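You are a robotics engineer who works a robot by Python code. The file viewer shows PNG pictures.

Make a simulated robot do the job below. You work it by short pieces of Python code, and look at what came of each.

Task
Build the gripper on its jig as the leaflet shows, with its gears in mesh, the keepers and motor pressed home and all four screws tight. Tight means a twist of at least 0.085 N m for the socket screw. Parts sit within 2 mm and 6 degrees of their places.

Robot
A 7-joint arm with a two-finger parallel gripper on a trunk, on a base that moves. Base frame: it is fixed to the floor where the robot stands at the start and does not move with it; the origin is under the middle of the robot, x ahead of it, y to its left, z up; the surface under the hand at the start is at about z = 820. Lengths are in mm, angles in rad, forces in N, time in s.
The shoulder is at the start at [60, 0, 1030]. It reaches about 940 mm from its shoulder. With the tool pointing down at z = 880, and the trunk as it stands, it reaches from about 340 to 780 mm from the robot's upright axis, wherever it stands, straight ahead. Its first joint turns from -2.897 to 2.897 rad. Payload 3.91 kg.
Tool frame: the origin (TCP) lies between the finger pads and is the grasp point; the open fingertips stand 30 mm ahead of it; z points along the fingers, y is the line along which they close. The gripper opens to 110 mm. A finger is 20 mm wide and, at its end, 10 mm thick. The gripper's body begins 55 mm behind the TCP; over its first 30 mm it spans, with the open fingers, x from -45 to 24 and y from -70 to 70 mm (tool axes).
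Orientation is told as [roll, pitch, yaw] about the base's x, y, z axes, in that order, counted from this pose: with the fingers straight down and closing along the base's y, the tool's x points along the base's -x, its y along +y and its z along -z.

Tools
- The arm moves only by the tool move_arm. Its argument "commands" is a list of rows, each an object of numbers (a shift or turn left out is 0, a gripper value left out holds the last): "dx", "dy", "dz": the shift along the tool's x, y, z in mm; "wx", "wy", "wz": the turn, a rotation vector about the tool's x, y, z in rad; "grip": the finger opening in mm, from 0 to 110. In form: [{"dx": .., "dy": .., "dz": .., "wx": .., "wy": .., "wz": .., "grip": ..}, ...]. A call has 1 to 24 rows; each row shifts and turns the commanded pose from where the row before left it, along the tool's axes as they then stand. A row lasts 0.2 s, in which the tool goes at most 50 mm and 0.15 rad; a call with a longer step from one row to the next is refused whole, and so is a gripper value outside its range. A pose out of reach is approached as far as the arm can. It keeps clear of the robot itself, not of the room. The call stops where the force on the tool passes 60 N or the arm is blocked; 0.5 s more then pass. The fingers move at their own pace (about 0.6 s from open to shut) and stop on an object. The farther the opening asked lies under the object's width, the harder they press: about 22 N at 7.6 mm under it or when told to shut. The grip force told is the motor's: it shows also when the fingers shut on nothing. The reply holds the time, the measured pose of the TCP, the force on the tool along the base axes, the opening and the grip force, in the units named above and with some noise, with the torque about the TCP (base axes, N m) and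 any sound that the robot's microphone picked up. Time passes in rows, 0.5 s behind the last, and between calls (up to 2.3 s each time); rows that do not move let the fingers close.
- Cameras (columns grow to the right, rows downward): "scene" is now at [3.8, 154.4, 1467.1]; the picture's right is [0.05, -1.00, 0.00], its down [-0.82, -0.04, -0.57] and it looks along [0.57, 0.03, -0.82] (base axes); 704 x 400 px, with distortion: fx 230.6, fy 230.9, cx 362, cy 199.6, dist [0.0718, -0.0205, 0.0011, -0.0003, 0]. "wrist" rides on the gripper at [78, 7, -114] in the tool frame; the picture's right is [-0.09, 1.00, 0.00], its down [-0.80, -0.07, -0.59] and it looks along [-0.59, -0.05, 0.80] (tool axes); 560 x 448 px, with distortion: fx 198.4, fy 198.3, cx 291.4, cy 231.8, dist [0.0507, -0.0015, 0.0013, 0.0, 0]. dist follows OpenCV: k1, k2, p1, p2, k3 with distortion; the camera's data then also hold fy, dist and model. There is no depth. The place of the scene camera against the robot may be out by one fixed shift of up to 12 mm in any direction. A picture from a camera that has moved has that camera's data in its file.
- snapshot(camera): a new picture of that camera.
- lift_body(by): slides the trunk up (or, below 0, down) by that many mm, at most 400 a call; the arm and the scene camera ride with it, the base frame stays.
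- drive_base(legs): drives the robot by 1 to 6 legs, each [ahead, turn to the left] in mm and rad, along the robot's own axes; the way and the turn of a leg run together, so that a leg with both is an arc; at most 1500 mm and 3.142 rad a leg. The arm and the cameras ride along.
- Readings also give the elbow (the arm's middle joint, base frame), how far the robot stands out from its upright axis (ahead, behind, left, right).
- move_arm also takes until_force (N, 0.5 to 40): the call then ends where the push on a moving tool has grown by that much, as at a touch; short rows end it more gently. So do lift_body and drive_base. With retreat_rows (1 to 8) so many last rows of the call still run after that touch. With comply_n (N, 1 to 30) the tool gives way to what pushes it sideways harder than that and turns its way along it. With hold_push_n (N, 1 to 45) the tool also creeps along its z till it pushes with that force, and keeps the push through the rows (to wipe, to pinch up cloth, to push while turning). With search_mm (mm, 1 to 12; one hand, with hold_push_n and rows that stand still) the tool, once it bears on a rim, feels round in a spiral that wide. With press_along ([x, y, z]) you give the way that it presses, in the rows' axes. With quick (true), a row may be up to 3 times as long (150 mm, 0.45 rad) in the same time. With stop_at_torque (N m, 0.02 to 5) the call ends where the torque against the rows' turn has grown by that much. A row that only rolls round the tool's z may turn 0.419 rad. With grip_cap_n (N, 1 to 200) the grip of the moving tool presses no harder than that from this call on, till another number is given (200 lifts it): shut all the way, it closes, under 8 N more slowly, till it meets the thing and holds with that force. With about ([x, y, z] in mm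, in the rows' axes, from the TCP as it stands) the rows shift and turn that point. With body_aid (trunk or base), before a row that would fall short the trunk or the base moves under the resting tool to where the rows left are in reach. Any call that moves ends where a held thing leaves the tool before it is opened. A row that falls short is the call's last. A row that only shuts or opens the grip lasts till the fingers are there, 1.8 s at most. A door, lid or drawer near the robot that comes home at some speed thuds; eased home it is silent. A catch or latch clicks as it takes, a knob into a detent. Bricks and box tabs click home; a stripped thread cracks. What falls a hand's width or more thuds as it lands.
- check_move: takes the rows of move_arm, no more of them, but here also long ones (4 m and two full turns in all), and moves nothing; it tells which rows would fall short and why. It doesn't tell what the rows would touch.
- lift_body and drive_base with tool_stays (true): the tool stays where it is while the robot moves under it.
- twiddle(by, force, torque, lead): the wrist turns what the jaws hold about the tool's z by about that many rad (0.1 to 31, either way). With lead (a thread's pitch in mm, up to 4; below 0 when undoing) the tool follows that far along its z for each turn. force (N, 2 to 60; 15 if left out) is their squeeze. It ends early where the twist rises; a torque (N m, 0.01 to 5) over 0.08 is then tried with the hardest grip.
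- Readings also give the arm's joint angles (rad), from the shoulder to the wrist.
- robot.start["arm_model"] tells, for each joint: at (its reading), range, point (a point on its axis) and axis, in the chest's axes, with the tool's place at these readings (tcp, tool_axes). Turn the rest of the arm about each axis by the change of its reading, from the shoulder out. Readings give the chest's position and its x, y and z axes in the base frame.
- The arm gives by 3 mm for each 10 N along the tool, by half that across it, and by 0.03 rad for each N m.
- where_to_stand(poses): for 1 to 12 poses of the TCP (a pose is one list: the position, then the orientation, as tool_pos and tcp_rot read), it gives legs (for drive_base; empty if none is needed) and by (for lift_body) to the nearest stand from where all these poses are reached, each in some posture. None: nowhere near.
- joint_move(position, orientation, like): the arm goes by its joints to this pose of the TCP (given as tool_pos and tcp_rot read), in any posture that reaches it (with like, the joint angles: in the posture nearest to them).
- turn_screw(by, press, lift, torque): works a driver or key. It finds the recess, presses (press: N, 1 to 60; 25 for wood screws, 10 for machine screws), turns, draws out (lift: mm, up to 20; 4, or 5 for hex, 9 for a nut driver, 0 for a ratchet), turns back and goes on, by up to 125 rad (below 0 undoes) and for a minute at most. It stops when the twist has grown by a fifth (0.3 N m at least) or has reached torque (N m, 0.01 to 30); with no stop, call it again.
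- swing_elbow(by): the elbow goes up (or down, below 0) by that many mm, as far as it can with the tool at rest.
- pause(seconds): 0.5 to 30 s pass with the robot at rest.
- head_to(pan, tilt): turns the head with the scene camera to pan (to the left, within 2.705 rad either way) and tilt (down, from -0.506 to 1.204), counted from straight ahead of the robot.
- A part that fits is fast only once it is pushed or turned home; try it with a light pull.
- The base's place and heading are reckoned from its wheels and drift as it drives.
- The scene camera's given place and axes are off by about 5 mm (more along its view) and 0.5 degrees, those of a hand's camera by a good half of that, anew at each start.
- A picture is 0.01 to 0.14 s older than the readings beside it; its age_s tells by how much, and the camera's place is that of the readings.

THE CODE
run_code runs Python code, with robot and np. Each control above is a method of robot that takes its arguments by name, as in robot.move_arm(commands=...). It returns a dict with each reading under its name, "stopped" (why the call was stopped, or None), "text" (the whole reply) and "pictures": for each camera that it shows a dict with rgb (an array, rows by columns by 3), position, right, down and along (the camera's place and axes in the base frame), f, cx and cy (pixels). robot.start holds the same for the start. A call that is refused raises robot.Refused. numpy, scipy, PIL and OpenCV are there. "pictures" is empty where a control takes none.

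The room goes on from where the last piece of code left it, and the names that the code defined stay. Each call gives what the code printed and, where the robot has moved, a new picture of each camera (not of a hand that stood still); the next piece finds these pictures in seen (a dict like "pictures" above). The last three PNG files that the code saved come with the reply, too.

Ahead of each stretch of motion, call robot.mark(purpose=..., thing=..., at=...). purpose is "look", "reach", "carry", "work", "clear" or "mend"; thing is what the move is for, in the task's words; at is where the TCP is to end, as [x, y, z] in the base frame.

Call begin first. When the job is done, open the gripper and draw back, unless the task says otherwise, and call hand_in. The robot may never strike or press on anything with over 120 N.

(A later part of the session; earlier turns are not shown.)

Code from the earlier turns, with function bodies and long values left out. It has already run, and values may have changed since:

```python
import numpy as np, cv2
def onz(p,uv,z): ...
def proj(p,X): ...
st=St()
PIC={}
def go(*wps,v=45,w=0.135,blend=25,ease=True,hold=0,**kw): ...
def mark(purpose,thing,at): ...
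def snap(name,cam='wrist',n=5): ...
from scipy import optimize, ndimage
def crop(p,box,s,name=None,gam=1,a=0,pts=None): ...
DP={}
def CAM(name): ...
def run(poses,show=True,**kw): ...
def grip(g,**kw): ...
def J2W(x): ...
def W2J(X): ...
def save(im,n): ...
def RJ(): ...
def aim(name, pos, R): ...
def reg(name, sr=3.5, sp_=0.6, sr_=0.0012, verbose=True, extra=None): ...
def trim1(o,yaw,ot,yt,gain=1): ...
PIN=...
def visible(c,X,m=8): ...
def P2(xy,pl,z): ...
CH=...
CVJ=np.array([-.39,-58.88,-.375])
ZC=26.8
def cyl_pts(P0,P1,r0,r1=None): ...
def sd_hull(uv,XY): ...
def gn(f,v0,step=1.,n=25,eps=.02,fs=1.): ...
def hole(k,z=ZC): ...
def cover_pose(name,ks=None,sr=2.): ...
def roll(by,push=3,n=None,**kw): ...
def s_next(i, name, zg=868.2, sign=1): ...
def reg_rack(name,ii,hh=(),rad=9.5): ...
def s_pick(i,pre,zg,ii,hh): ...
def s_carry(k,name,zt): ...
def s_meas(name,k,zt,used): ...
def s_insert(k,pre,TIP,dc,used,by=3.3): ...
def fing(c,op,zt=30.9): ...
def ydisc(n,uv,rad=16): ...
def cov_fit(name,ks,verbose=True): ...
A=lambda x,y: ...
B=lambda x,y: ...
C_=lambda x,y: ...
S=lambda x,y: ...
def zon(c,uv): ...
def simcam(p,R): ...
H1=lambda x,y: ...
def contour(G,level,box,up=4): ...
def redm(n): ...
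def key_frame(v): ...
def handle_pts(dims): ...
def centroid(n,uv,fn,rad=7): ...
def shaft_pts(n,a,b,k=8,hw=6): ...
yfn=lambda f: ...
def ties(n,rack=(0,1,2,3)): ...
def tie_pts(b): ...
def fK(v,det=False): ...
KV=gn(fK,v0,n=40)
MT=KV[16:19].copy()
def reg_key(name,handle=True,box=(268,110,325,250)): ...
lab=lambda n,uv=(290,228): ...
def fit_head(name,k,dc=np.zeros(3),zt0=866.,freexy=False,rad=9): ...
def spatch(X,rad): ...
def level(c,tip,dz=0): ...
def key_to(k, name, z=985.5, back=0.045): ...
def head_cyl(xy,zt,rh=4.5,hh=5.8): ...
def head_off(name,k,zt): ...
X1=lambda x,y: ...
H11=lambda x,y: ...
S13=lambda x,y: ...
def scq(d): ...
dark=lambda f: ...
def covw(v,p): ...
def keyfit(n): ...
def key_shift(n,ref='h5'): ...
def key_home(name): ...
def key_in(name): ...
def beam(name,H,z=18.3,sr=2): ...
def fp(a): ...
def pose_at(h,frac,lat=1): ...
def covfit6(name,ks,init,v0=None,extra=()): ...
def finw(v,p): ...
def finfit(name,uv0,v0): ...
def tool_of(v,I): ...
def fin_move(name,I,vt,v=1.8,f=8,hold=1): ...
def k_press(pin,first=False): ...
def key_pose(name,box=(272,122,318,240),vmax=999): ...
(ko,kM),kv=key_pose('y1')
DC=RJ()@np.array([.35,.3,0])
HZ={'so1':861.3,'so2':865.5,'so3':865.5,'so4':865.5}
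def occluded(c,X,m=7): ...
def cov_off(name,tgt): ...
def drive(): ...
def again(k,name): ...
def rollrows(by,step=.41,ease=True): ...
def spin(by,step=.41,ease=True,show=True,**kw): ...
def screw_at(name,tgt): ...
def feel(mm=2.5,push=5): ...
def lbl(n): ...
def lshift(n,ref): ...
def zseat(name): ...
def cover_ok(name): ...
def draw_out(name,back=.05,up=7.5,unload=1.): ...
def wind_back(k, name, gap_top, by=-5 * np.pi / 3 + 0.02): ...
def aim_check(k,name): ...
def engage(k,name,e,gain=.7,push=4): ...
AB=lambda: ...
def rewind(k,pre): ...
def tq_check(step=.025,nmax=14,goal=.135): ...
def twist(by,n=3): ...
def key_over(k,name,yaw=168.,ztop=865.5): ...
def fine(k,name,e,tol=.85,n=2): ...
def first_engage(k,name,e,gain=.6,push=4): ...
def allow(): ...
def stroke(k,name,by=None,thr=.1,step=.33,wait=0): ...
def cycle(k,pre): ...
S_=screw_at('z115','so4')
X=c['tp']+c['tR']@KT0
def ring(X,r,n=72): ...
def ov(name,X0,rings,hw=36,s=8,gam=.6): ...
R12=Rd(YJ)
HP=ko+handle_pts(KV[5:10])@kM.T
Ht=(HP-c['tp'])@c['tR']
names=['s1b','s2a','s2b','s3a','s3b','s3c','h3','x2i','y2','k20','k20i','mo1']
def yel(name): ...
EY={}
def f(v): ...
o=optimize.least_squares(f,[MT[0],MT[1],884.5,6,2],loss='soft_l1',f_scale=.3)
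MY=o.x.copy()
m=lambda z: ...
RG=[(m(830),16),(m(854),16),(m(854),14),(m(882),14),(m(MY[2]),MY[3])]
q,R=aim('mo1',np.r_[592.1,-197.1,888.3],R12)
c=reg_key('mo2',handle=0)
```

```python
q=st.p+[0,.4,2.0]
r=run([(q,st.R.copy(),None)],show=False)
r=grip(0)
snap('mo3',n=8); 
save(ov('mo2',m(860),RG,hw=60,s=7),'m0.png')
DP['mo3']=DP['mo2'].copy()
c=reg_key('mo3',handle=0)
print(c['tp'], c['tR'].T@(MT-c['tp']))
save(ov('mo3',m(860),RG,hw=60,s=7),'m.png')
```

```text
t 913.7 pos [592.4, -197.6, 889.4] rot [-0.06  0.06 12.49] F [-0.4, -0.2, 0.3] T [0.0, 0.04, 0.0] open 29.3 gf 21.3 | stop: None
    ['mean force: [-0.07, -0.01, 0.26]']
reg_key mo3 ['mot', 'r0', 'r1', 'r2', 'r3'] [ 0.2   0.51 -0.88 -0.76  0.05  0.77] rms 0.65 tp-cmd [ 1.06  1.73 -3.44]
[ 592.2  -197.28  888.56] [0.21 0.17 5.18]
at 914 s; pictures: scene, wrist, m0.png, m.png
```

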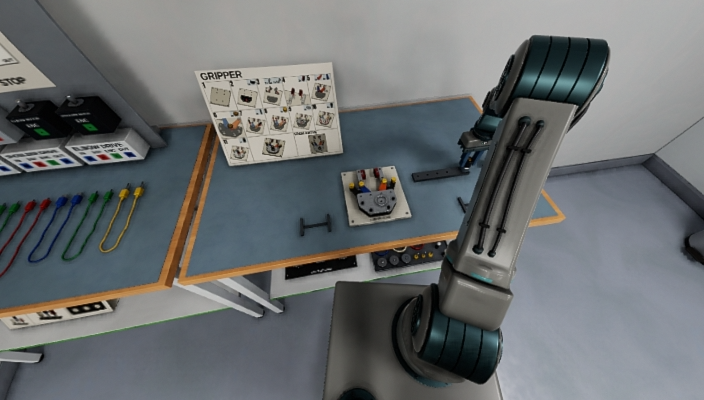

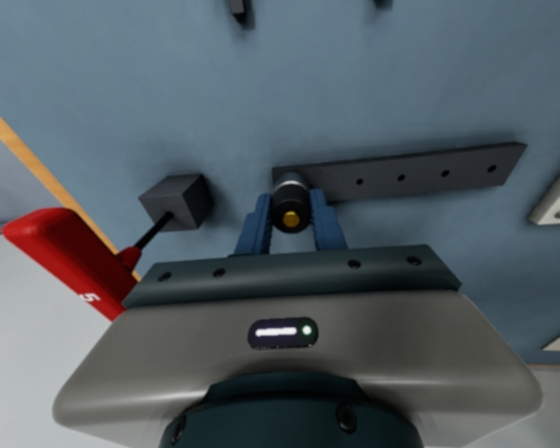

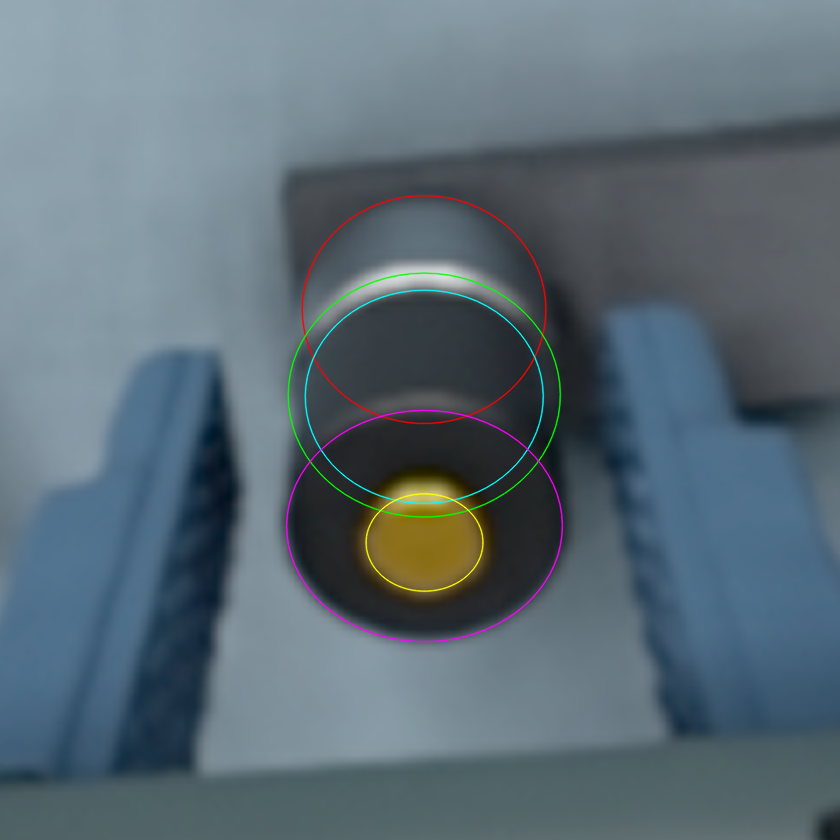

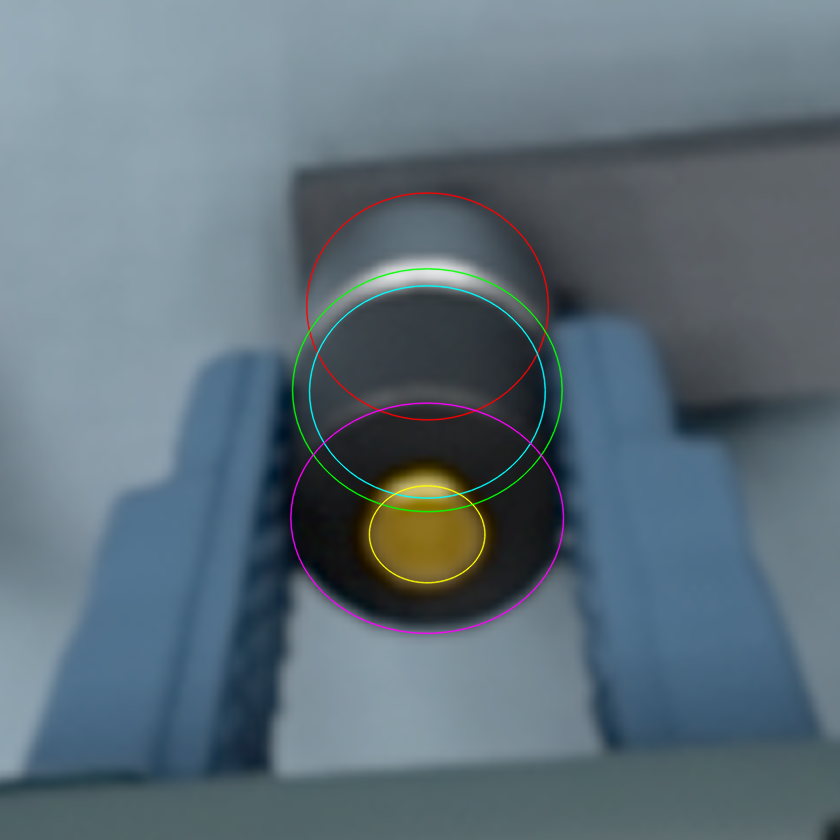

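```python
print(KV[5:10])
def ovt(name,lines,box=(250,160,335,245),s=11,gam=.5,rings=()):
    c=CAM(name); o=crop(c,box,s,gam=gam,a=.8)
    for L,col in lines:
        P=(proj(c,c['tp']+np.array(L,float)@c['tR'].T)-box[:2])*s; cv2.polylines(o,[np.round(P*16).astype(np.int32)],False,col,1,cv2.LINE_AA,4)
    return o
def padl(g): return [([(10,s*g/2,-10),(10,s*g/2,32.3),(-10,s*g/2,32.3),(-10,s*g/2,-10)],(255,0,0)) for s in (-1,1)]+[([(0,s*g/2,-10),(0,s*g/2,32.3)],(0,255,0)) for s in (-1,1)]
save(np.hstack([ovt('mo3',padl(29.3),s=9),ovt('mo2',padl(42.5),s=9)]),'m.png')
save(np.hstack([ovt('mo3',[],s=9),ovt('mo2',[],s=9)]),'m2.png')
```

```text
[83.5  16.72 18.84  5.41 78.52]
at 914 s; pictures: m.png, m2.png
```

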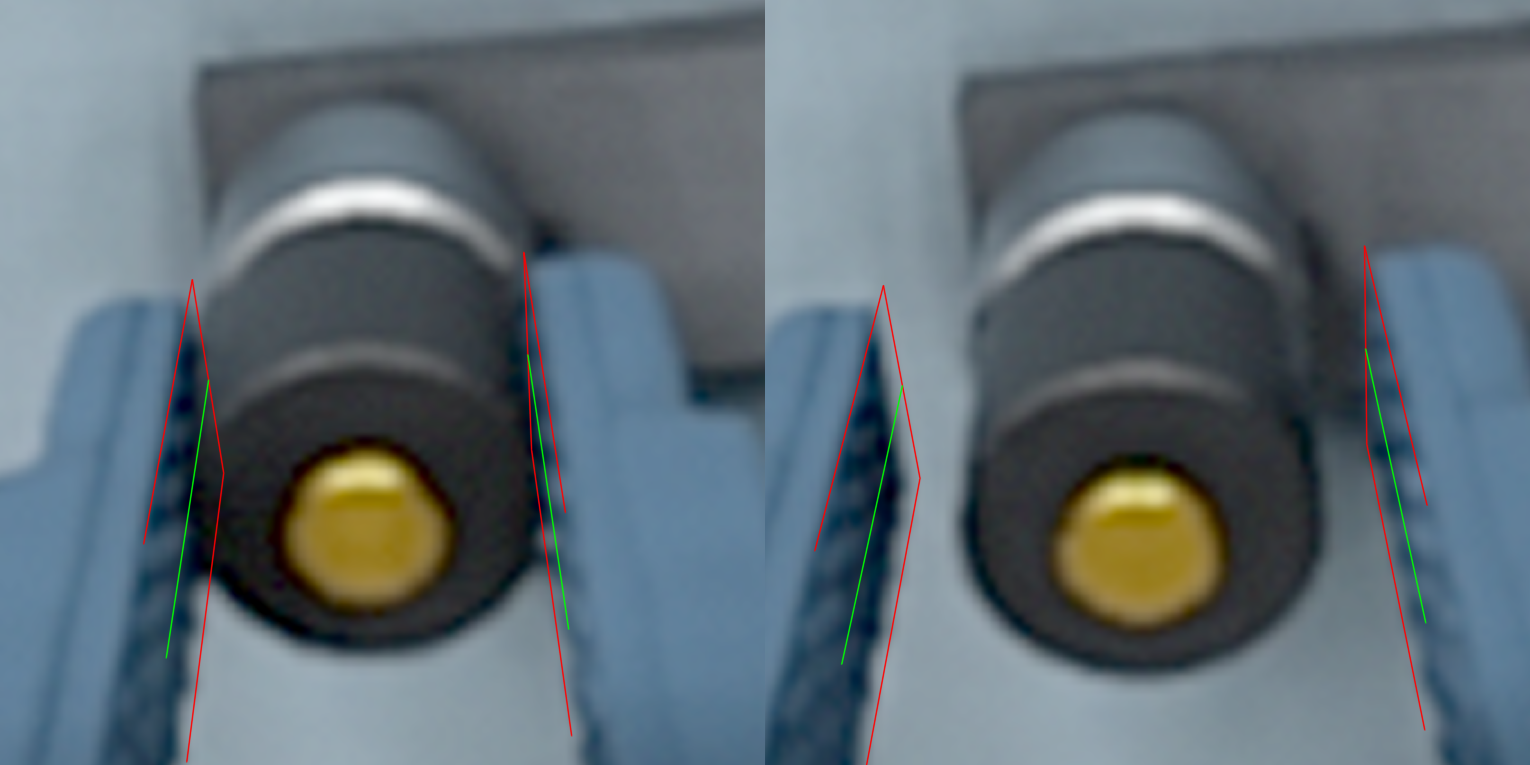

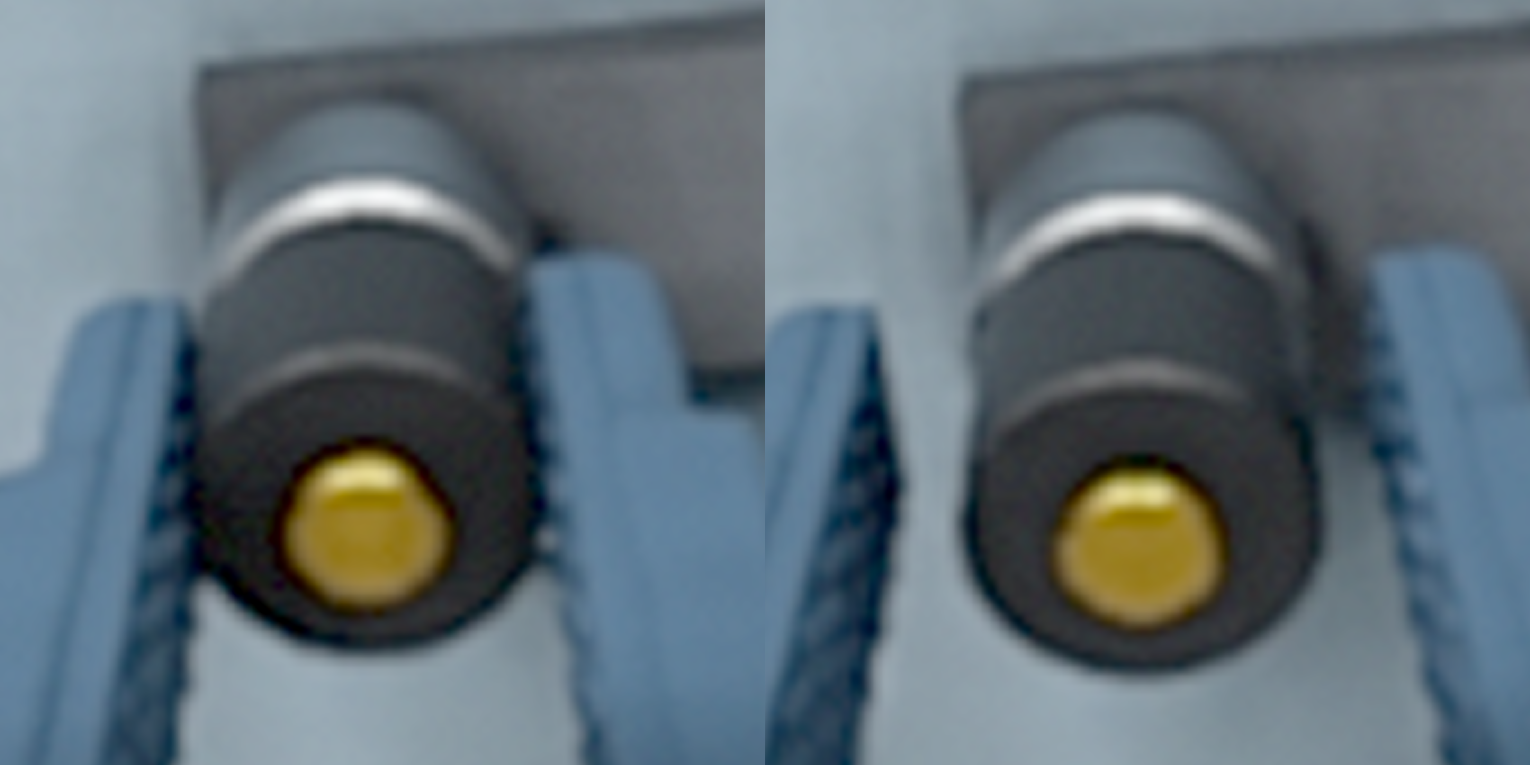

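```python
MC=P2(CH['m'],CVJ,ZC)+DC; print(MC, W2J(MC))
def near(X,names,mx=200):
    out=[]
    for n in names:
        try:
            c=CAM(n)
            if 'tp' in c and visible(c,X,6): out.append((round(float(np.linalg.norm(c['position']-X))),n))
        except Exception as e: pass
    return sorted(out)
L=list(PIC); pre=L[L.index('g1'):L.index('c1')]
print(near(MC-[0,0,8],pre)[:12])
ims=[]
for n in ['g5','g6','l4','m4','m5','k3d']:
    c=CAM(n); u,v=proj(c,MC-[0,0,9]); ims.append(crop(c,(int(u-22),int(v-22),int(u+22),int(v+22)),9,gam=.7,a=.8))
save(np.vstack([np.hstack(ims[:3]),np.hstack(ims[3:])]),'m.png')
ims=[]
for n in ['z107','z105b','z108s','z104','z102s','z113s']:
    c=CAM(n); u,v=proj(c,MC); ims.append(crop(c,(int(u-26),int(v-26),int(u+26),int(v+26)),8,gam=.7,a=.8))
save(np.vstack([np.hstack(ims[:3]),np.hstack(ims[3:])]),'m2.png')
```

```text
[424.05 102.71 855.5 ] [ 10.81 -53.9   26.8 ]
[(139, 'l4'), (139, 'l5'), (151, 'k3d'), (151, 'k3e'), (157, 'k1e'), (157, 'k1f'), (157, 'k1h'), (157, 'k1i'), (157, 'kk1'), (157, 'kk2'), (157, 'kk4'), (158, 'k1d')]
at 914 s; pictures: m.png, m2.png
```

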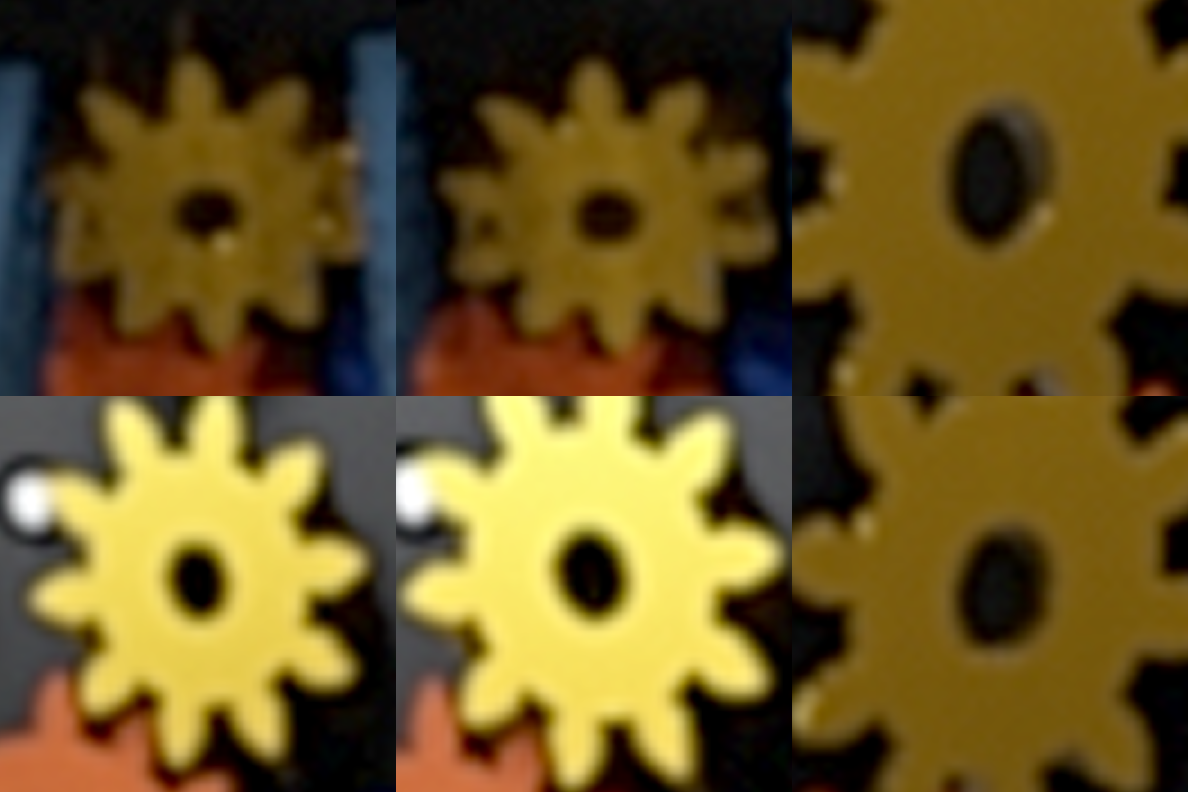

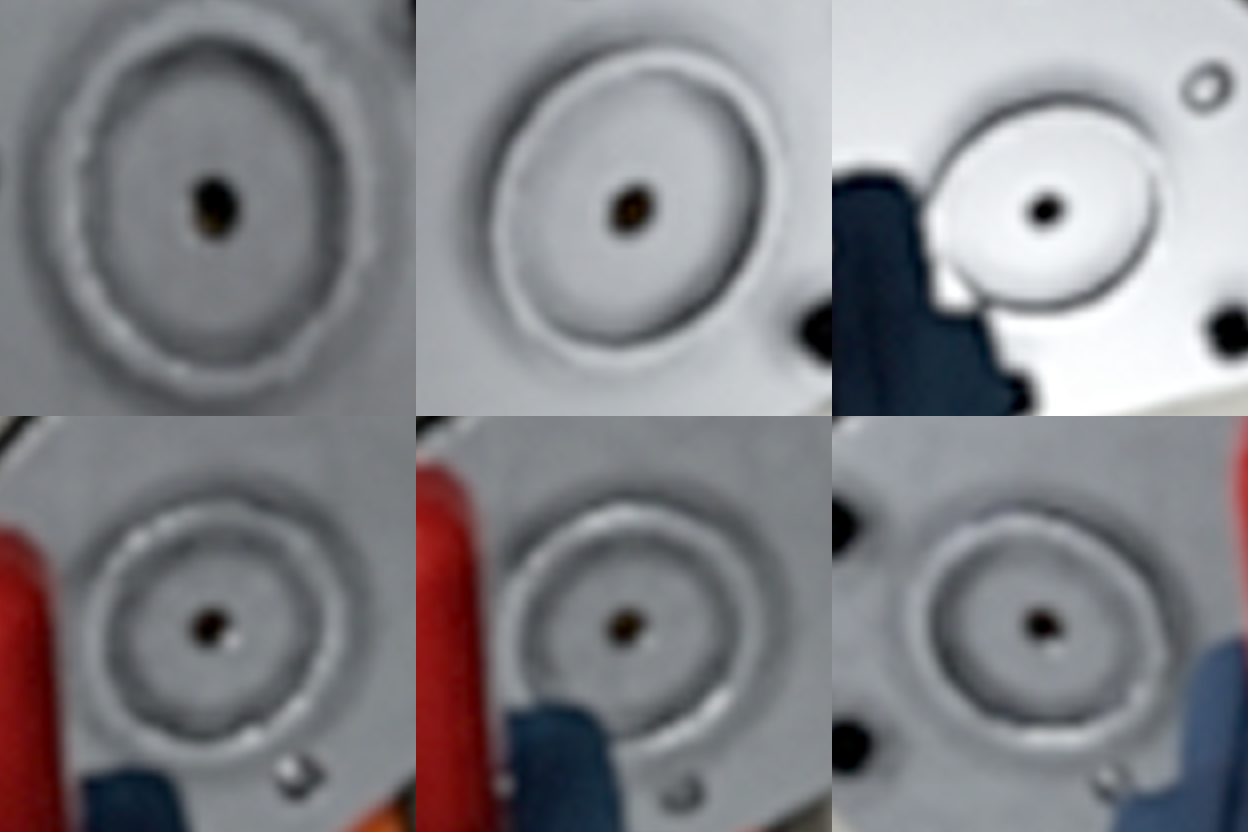

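```python
MA=np.array([.2,.17,59.0])
off=np.array([1.3,.5,-1.3]); R=st.R.copy()
hov=np.r_[MC[:2],931.]-R@(MA*[1,1,0])-off
mark('carry','motor',np.r_[MC[:2],914.5])
p0=st.p.copy(); d=(hov-p0)*[1,1,0]
r=run([(p0+[0,0,z],R,None) for z in (2,5,9,14)],until_force=6)
if not r['stopped']:
    r=go((p0+[0,0,50],R),(p0+[0,0,66]+d*.2,R),(hov+[0,0,22]-d*.06,R12),(hov,R12),hold=3,v=40)
    snap('mo4',n=8); c=reg('mo4')
    print(c['tp'], c['tp']+c['tR']@MA-MC)
    save(np.hstack([crop(PIC[n],(250,135,335,245),8,gam=.6,a=.8) for n in ('mo3','mo4')]),'m.png')
```

```text
t 915.0 pos [592.2, -198.4, 903.4] rot [-0.06  0.17 12.49] F [-0.3, 0.1, -2.0] T [0.02, 0.0, -0.01] open 29.3 gf 21.8 | stop: None
t 918.2 pos [421.9, 102.9, 929.9] rot [ 0.    0.06 13.12] F [0.0, 0.2, -1.6] T [0.03, 0.02, -0.01] open 29.3 gf 22.2 | stop: None
    ['mean force: [-0.09, -0.04, -1.92]']
reg mo4 [25  0 29  0] med 0.04 dp [-0.09  0.49  0.82] [ 0.01  0.02 -0.  ] sd [0.6  0.23 0.11] tp-cmd [ 1.29  0.82 -2.68]
[424.28 102.91 929.62] [-0.14  0.33 15.12]
at 918 s; pictures: scene, wrist, m.png
```

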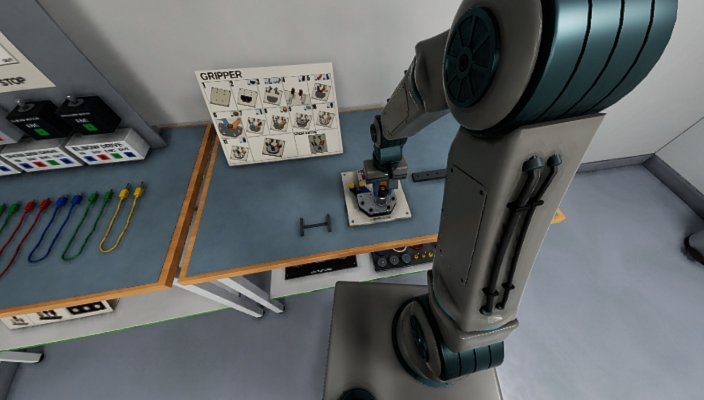

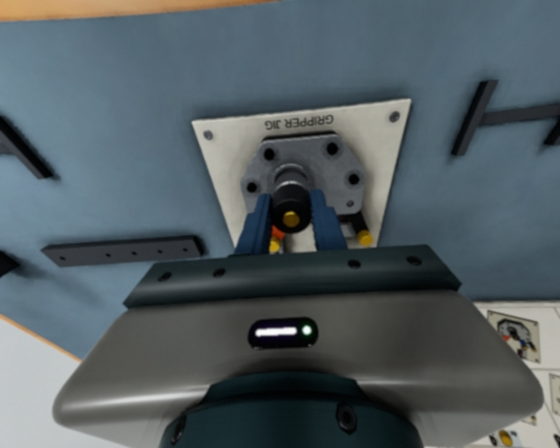

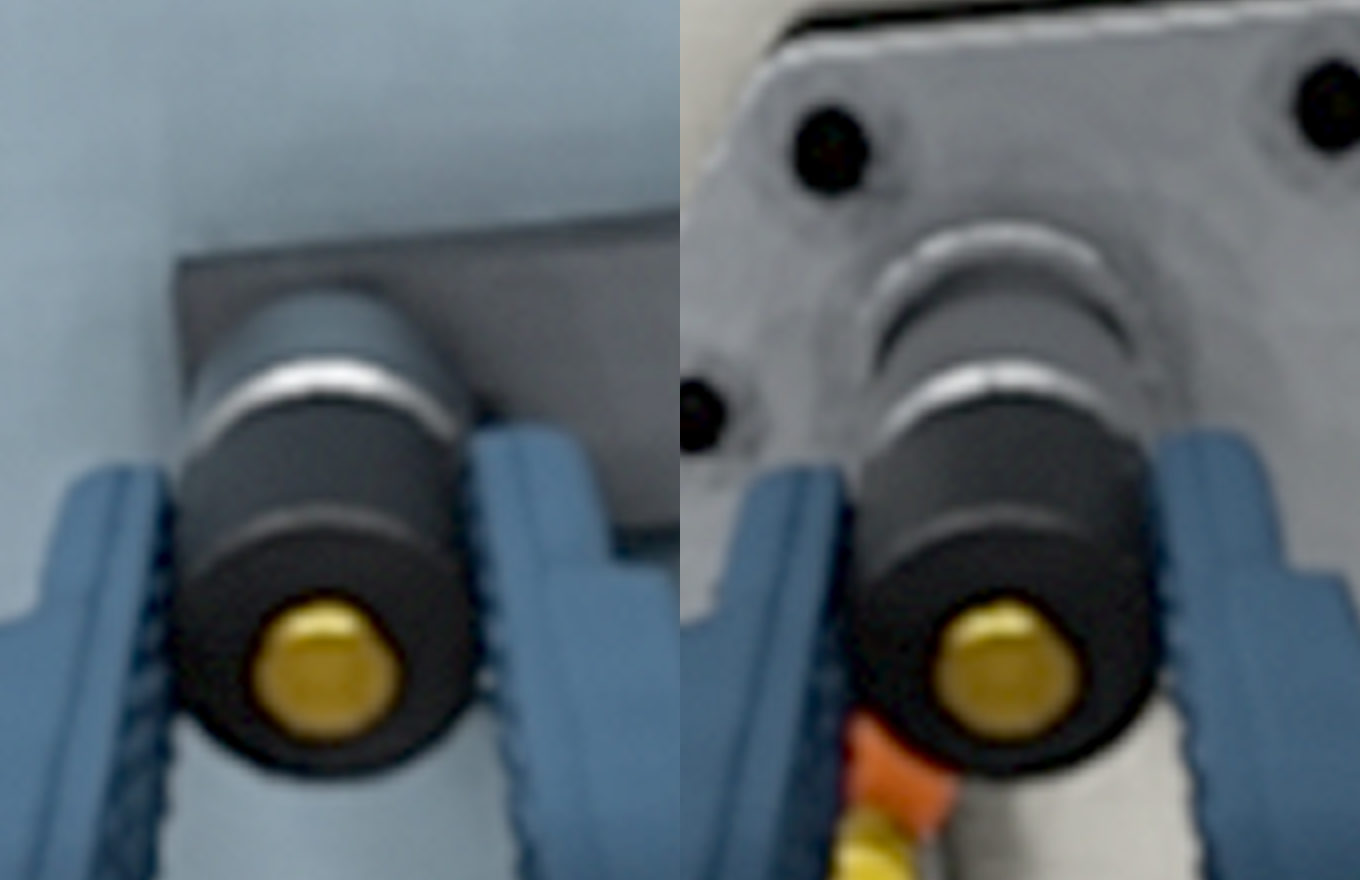

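```python
print(hole('m')+DC)
for k in HZ: print(k, head_off('mo4',k,HZ[k]))
S_=screw_at('mo4','m'); c=CAM('mo4'); X=c['tp']+c['tR']@MA; print(S_, RJ().T@(X-S_))
RR=[(np.r_[S_[:2],860.5],16.5),(np.r_[S_[:2],860.5],19.5),(X,16),(X+[0,0,26.5],16),(X+[0,0,52.5],14)]
save(ov('mo4',X+[0,0,15],RR,hw=50,s=10),'m.png')
snap('sc20','scene',n=8); u,v=proj(PIC['sc20'],X); save(crop(PIC['sc20'],(int(u-40),int(v-45),int(u+40),int(v+30)),11,gam=.7,a=1),'m2.png')
```

```text
Traceback (most recent call last):
  File "code242", line 1, in <module>
    print(hole('m')+DC)
          ~~~~^^^^^
  File "code133", line 4, in hole
    def hole(k,z=ZC): return P2(SOM[k],CVJ*.5+PLJ*.5,z)
                                ~~~^^^
KeyError: 'm'
at 918 s; pictures: none, as the robot has not moved
```

```python
def ring_at(name):
    c=CAM(name); A_=[];D=[]
    for k in HZ:
        if occluded(c,hole(k)+[0,0,6],4): continue
        v=head_off(name,k,HZ[k]); D.append(RJ()[:2,:2].T@v[:2]); A_.append(CH[k]); print('   ',k,np.round(D[-1],2),np.round(v[2:],2))
    A_=np.array(A_,float); D=np.array(D); mv=lambda v,a:v[:2]+v[2]/100*np.c_[-a[:,1],a[:,0]]
    v=gn(lambda v:np.r_[(mv(v,A_)-D).ravel()/.25,(v[2]-.5)/.5],[0,0,0.]); d=mv(v,np.array([CH['m']],float))[0]
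    print('    cover off',v.round(2),'n',len(D),'rms',np.sqrt(np.mean((mv(v,A_)-D)**2)).round(2)); return MC+RJ()@np.r_[d,0]
S_=ring_at('mo4'); c=CAM('mo4'); X=c['tp']+c['tR']@MA; print(S_, RJ().T@(X-S_))
RR=[(np.r_[S_[:2],860.5],16.5),(np.r_[S_[:2],860.5],19.5),(X,16),(X+[0,0,26.5],16),(X+[0,0,52.5],14)]
save(ov('mo4',X+[0,0,15],RR,hw=50,s=10),'m.png')
snap('sc20','scene',n=8); u,v=proj(PIC['sc20'],X); save(crop(PIC['sc20'],(int(u-40),int(v-45),int(u+40),int(v+30)),11,gam=.7,a=1),'m2.png')
```

```text
    so3 [0.11 1.  ] [4.57]
    so4 [0.05 0.64] [4.46]
    cover off [0.03 1.03 0.53] n 2 rms 0.09
[425.11 102.94 855.5 ] [-0.36 -1.15 15.12]
at 918 s; pictures: m.png, m2.png
```

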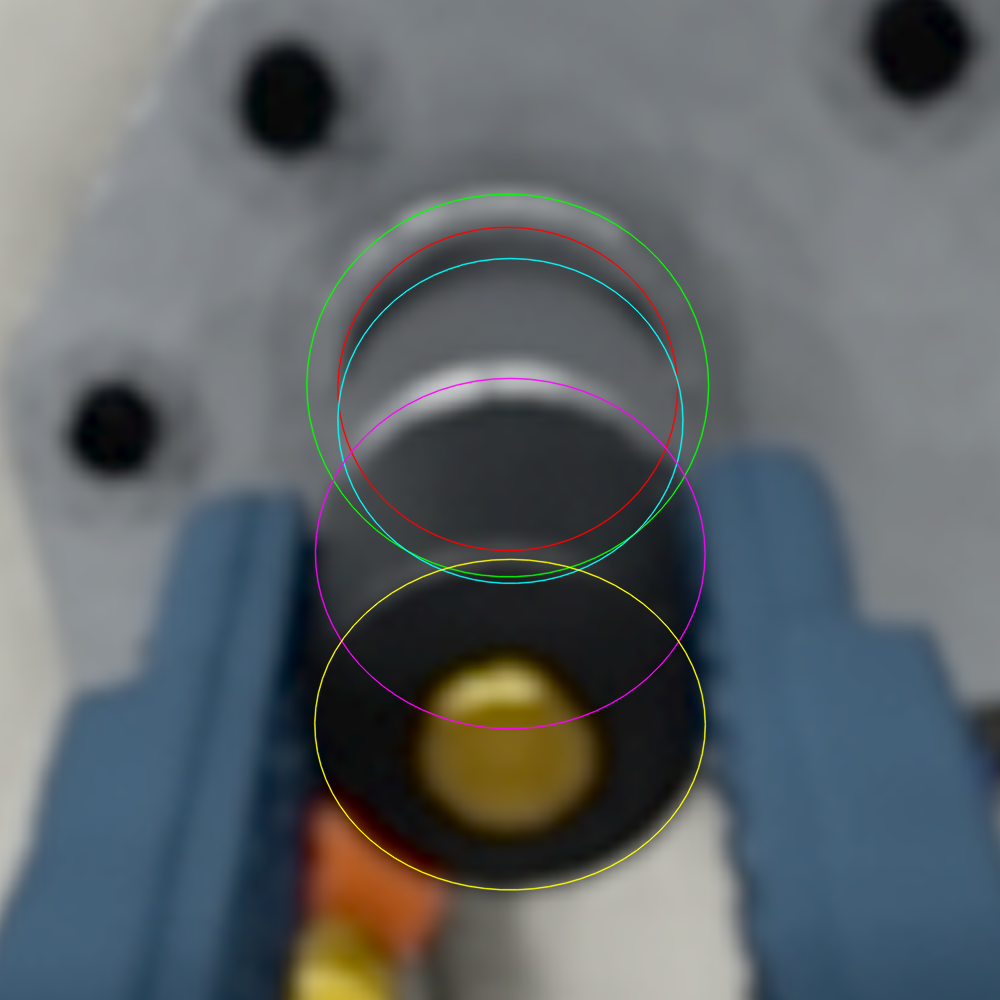

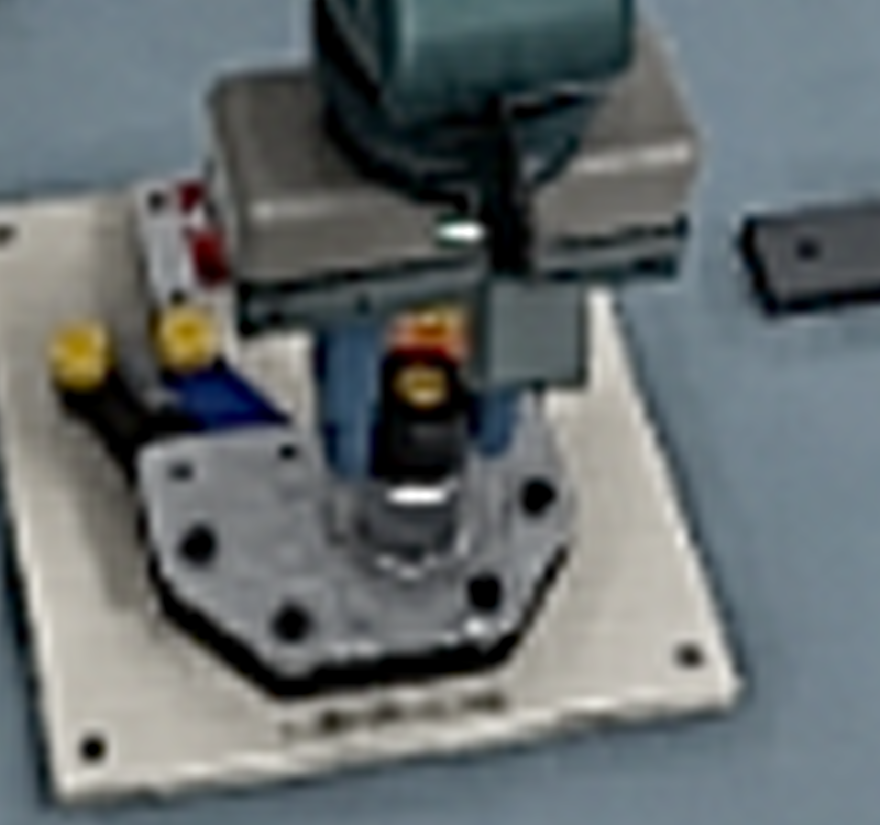

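```python
MA=np.array([-.2,-.1,59.0]); c=CAM('mo4'); X=c['tp']+c['tR']@MA
q,R=trim1(X,0,np.r_[S_[:2],X[2]],0,gain=.9)
zs=[1,2,3,4,5,6,7,8,9,10,11,12,13,14,15,16]
r=run([(q-[0,0,z],R,None) for z in zs],until_force=5)
snap('mo5',n=8); c=reg('mo5'); S_=ring_at('mo5'); X=c['tp']+c['tR']@MA; print(S_, RJ().T@(X-S_))
RR=[(np.r_[S_[:2],860.5],16.5),(np.r_[S_[:2],860.5],19.5),(X,16),(X+[0,0,26.5],16),(X+[0,0,52.5],14)]
save(ov('mo5',X+[0,0,15],RR,hw=50,s=10),'m.png')
```

```text
off (jig axes) [-0.1  -0.75  0.  ] yaw 0.00
t 921.9 pos [423.7, 101.8, 913.1] rot [-0.17  0.11 13.01] F [-0.6, -1.1, -5.8] T [-0.03, -0.01, 0.0] open 29.3 gf 22.1 | stop: None
    ['heard: snap']
reg mo5 [25  0 26  0] med 0.04 dp [-0.01  0.06 -0.1 ] [0.   0.   0.02] sd [0.59 0.21 0.1 ] tp-cmd [ 0.05  0.7  -2.92]
    so2 [-0.26  0.37] [4.53]
    so3 [-0.21 -0.03] [4.58]
    so4 [-0.23 -0.33] [4.52]
    cover off [-0.33  0.11  0.63] n 3 rms 0.09
[424.15 103.1  855.5 ] [ 0.49 -0.44 -1.11]
at 922 s; pictures: scene, wrist, m.png
```

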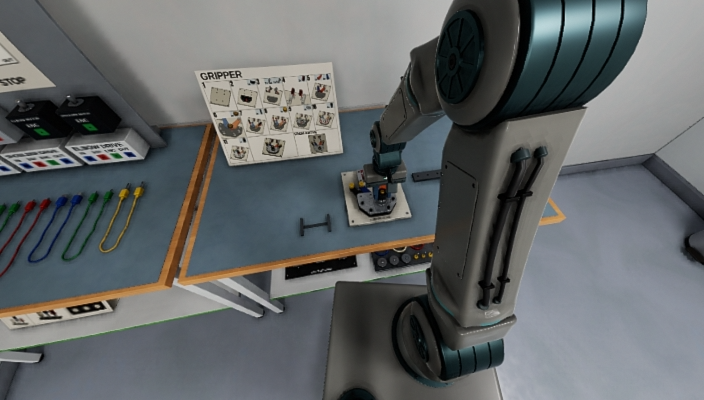

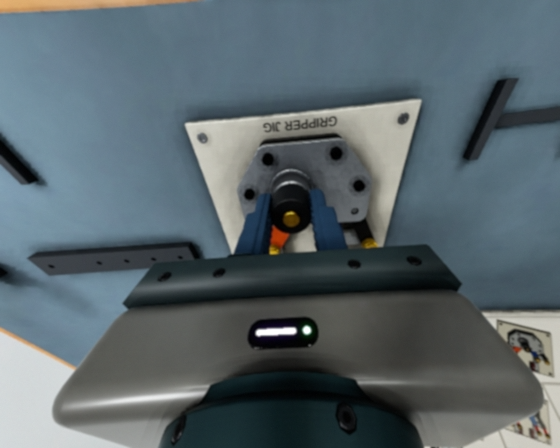

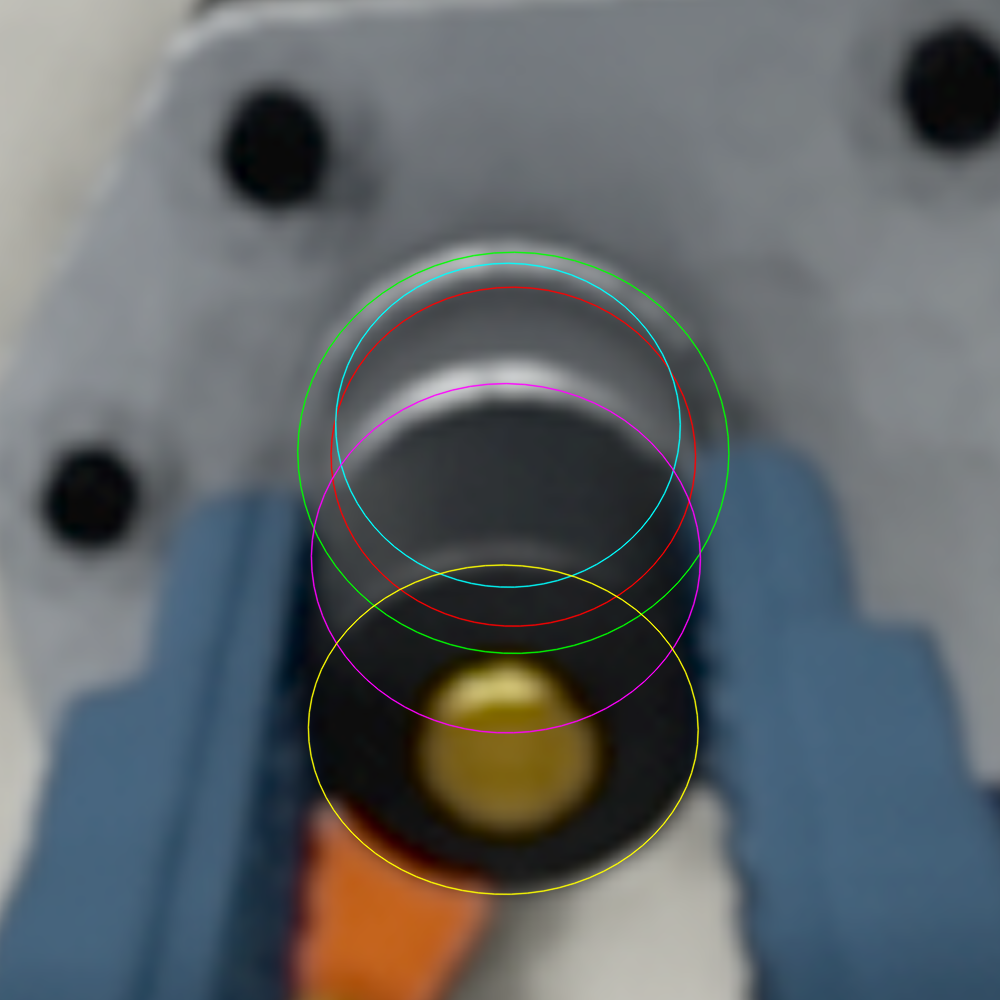

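```python
mark('work','motor',st.p-[0,0,2])
q=st.p.copy(); R=st.R.copy()
r=run([(q-[0,0,z],R,None) for z in np.arange(.7,4.3,.7)]+[(q-[0,0,4.2],R,None)]*2,until_force=15)
snap('mo6',n=8); c=reg('mo6'); S_=ring_at('mo6'); X=c['tp']+c['tR']@MA; print(S_, RJ().T@(X-S_))
for n in ('mo3','mo4','mo5','mo6'): print(n, centroid(n,(291.5,219),yfn,13))
```

```text
t 923.8 pos [423.7, 101.8, 913.0] rot [-0.06  0.11 13.01] F [-1.8, -0.6, 8.0] T [-0.08, 0.09, -0.04] open 29.3 gf 22.7 | stop: None
    ['mean force: [-1.34, -0.35, 8.66]']
reg mo6 [25  0 26  0] med 0.04 dp [-0.02  0.1  -0.12] [0.   0.   0.01] sd [0.59 0.21 0.1 ] tp-cmd [0.04 0.7  1.27]
    so2 [-0.29  0.36] [4.53]
    so3 [-0.22 -0.  ] [4.58]
    so4 [-0.25 -0.32] [4.52]
    cover off [-0.34  0.12  0.62] n 3 rms 0.09
[424.14 103.12 855.5 ] [ 0.46 -0.44 -1.13]
mo3 [290.59 218.43]
mo4 [290.53 218.24]
mo5 [290.62 218.26]
mo6 [290.63 218.27]
at 924 s; pictures: scene, wrist
```

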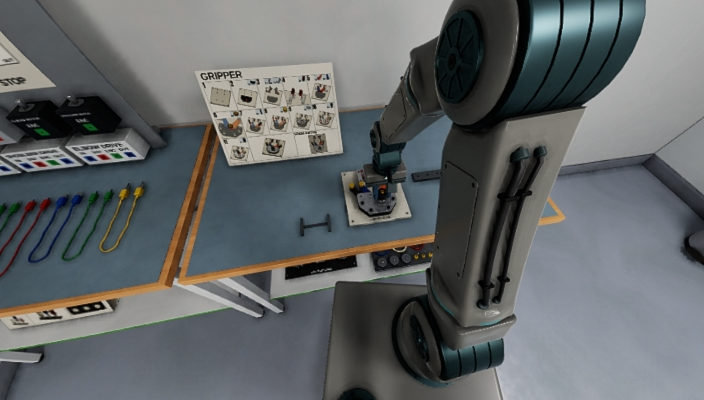

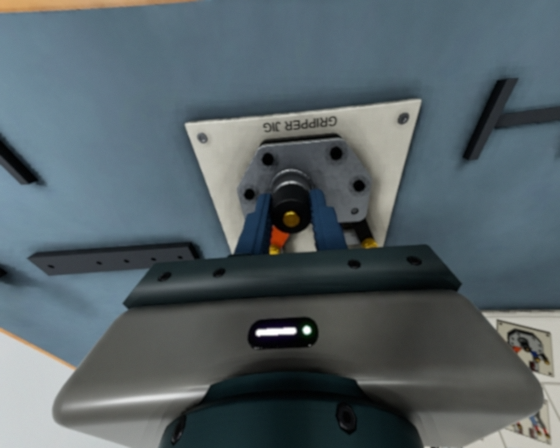

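```python
fin=np.array([505.,122.,990.])
mark('clear','motor',fin)
q=st.p+[0,0,2.6]; R=st.R.copy()
r=run([(q,R,None),(q,R,46)])
r=go((q+[0,0,42],R),(np.r_[q[:2]*.6+fin[:2]*.4,980],R12,90),(fin,R12),v=30,blend=10,hold=2)
snap('fin1',n=10); c=reg('fin1'); snap('fin_sc','scene',n=10)
u,v=proj(c,J2W((0,0,10))); print(u,v)
save(crop(PIC['fin1'],(int(u-100),int(v-105),int(u+100),int(v+80)),6,gam=.7,a=.8),'m.png')
u,v=proj(PIC['fin_sc'],J2W((0,0,20))); save(crop(PIC['fin_sc'],(int(u-45),int(v-40),int(u+45),int(v+40)),11,gam=.7,a=1),'m2.png')
```

```text
t 924.5 pos [422.8, 102.3, 912.0] rot [-0.17  0.11 13.01] F [0.6, 0.6, -0.2] T [-0.02, 0.01, -0.01] open 46.3 gf 0.0 | stop: None
t 926.2 pos [503.7, 122.5, 989.0] rot [-0.06  0.23 13.01] F [0.7, -0.8, 0.1] T [0.02, 0.01, 0.02] open 90.3 gf 0.1 | stop: None
    ['mean force: [0.02, 0.16, 0.0]']
reg fin1 [32 19 29  0] med 0.06 dp [ 0.27 -0.03  0.14] [-0.01  0.01 -0.  ] sd [0.28 0.22 0.14] tp-cmd [-1.13  1.01 -0.82]
296.3042706426803 132.60667413360306
at 926 s; pictures: scene, wrist, m.png, m2.png
```

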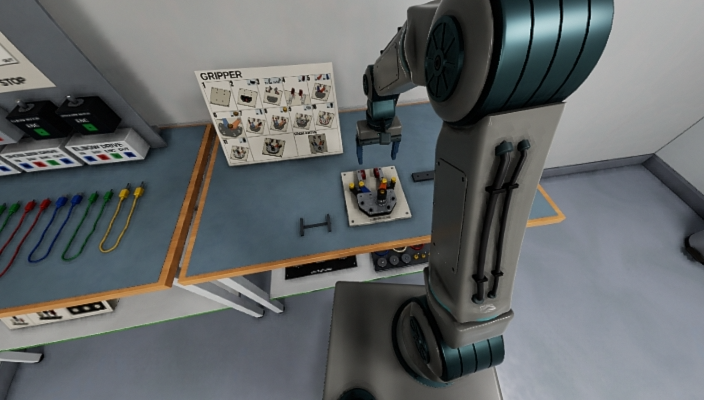

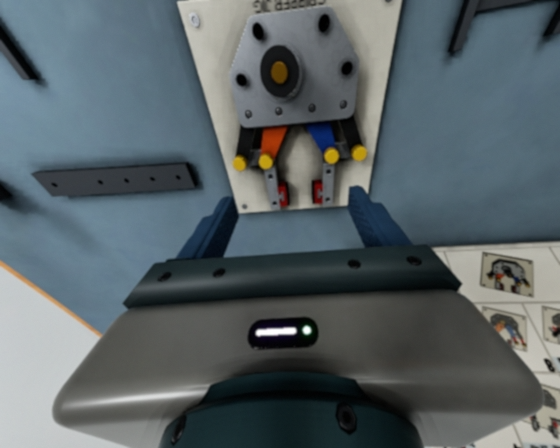

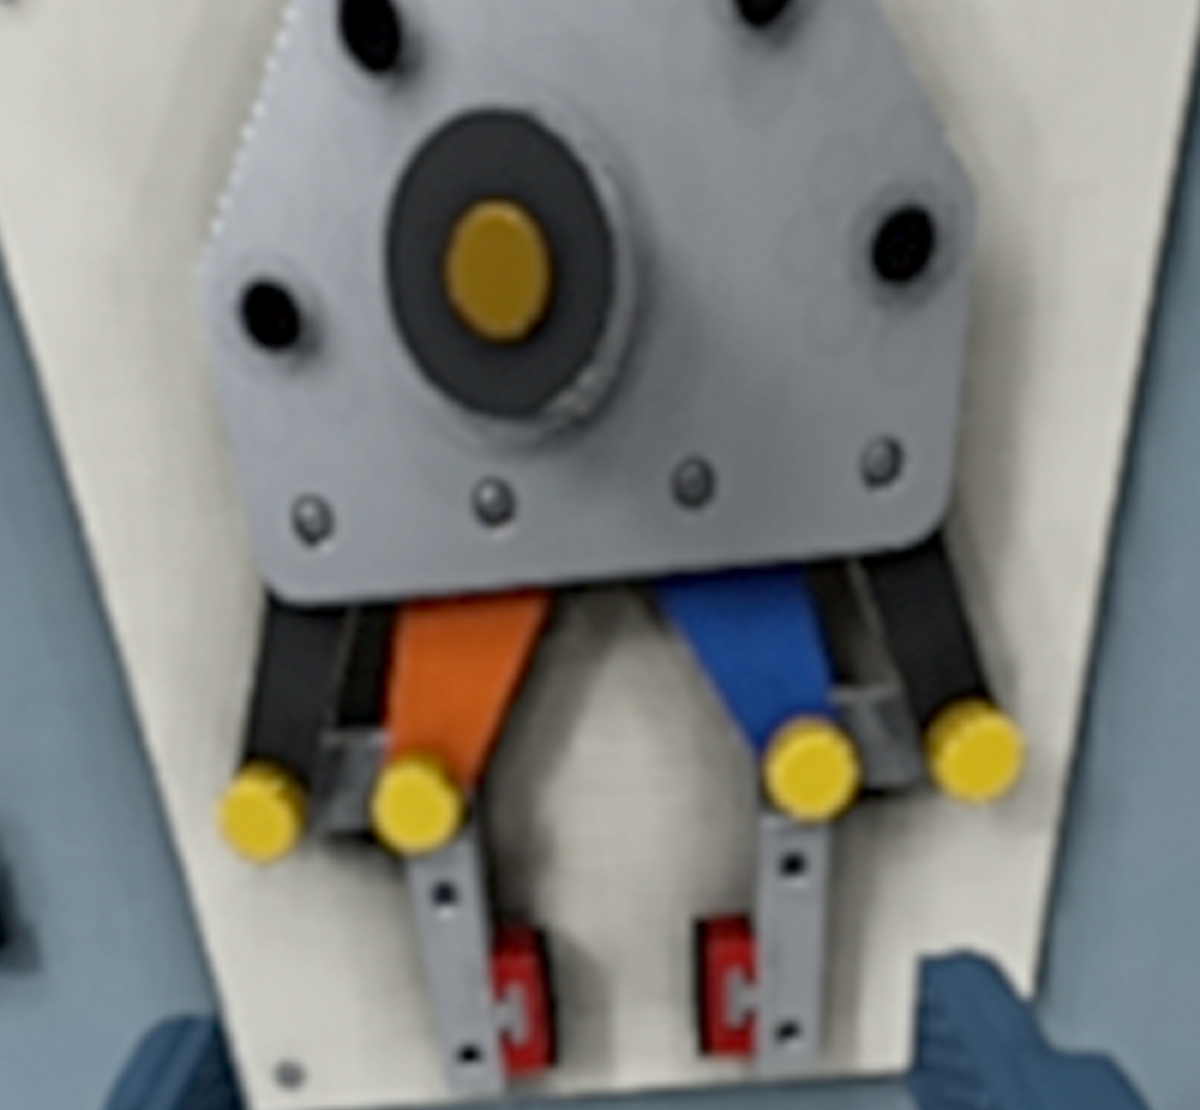

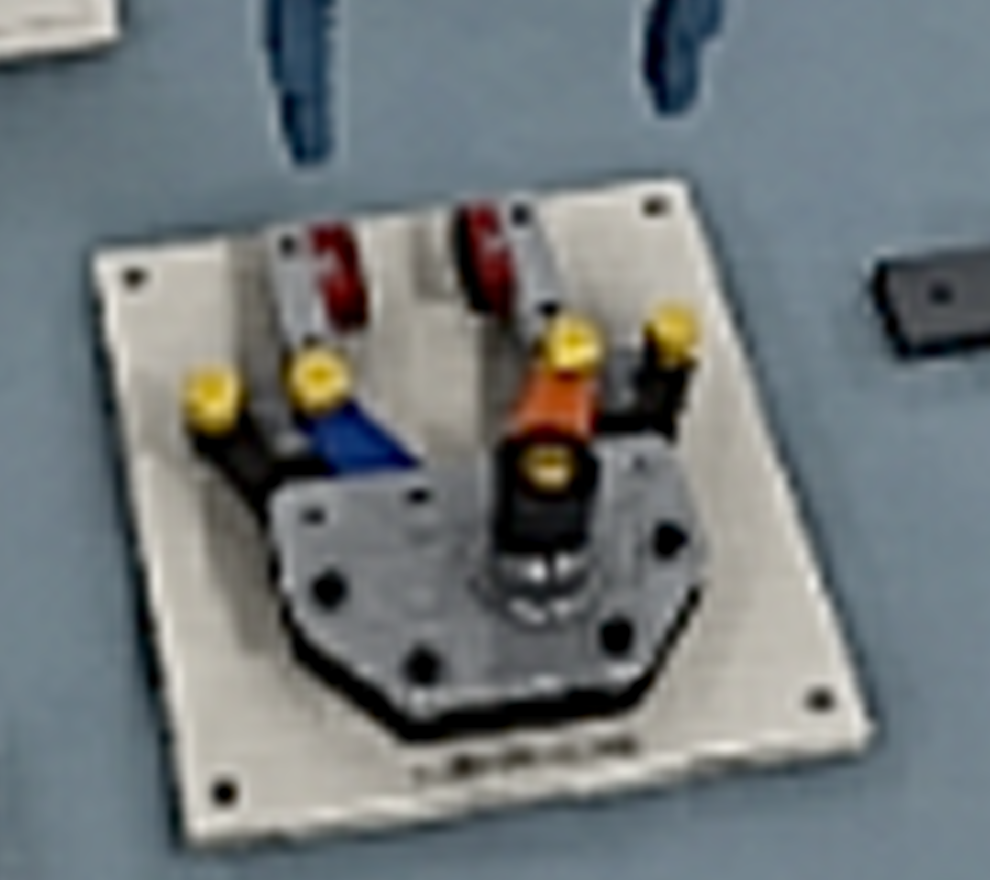

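```python
print(PIN)
d=cov_fit('fin1',['pL2','pL1','pR1','pR2']); S_=ring_at('fin1')
c=CAM('fin1')
uv=centroid('fin1',proj(c,np.r_[S_[:2],908.5]),yfn,16); print('motor top vs ring centre (jig axes)',(RJ().T@(onz(c,uv,908.3)-S_)).round(2))
```

```text
{'bL2': (-49.8, -24.3), 'bL1': (-17.35, -24.8), 'bR1': (17.9, -24.9), 'bR2': (50.4, -25.1), 'fL2': (-72.35, 25.4), 'fL1': (-39.85, 25.6), 'fR1': (39.5, 25.2), 'fR2': array([71.6, 25.1])}
   cover [('pL2', [0.48, -0.62], 4.1), ('pL1', [0.36, -0.32], 3.8), ('pR1', [0.55, -0.26], 4.4), ('pR2', [0.4, 0.06], 4.9)] -> [ 0.45 -0.23  0.  ]
    so1 [-0.35  0.23] [4.54]
    so2 [-0.21  0.09] [4.62]
    so3 [-0.11 -0.25] [4.64]
    so4 [-0.25 -0.48] [4.61]
    cover off [-0.29 -0.1   0.62] n 4 rms 0.05
motor top vs ring centre (jig axes) [ 0.3  -0.32 52.8 ]
at 926 s; pictures: none, as the robot has not moved
```

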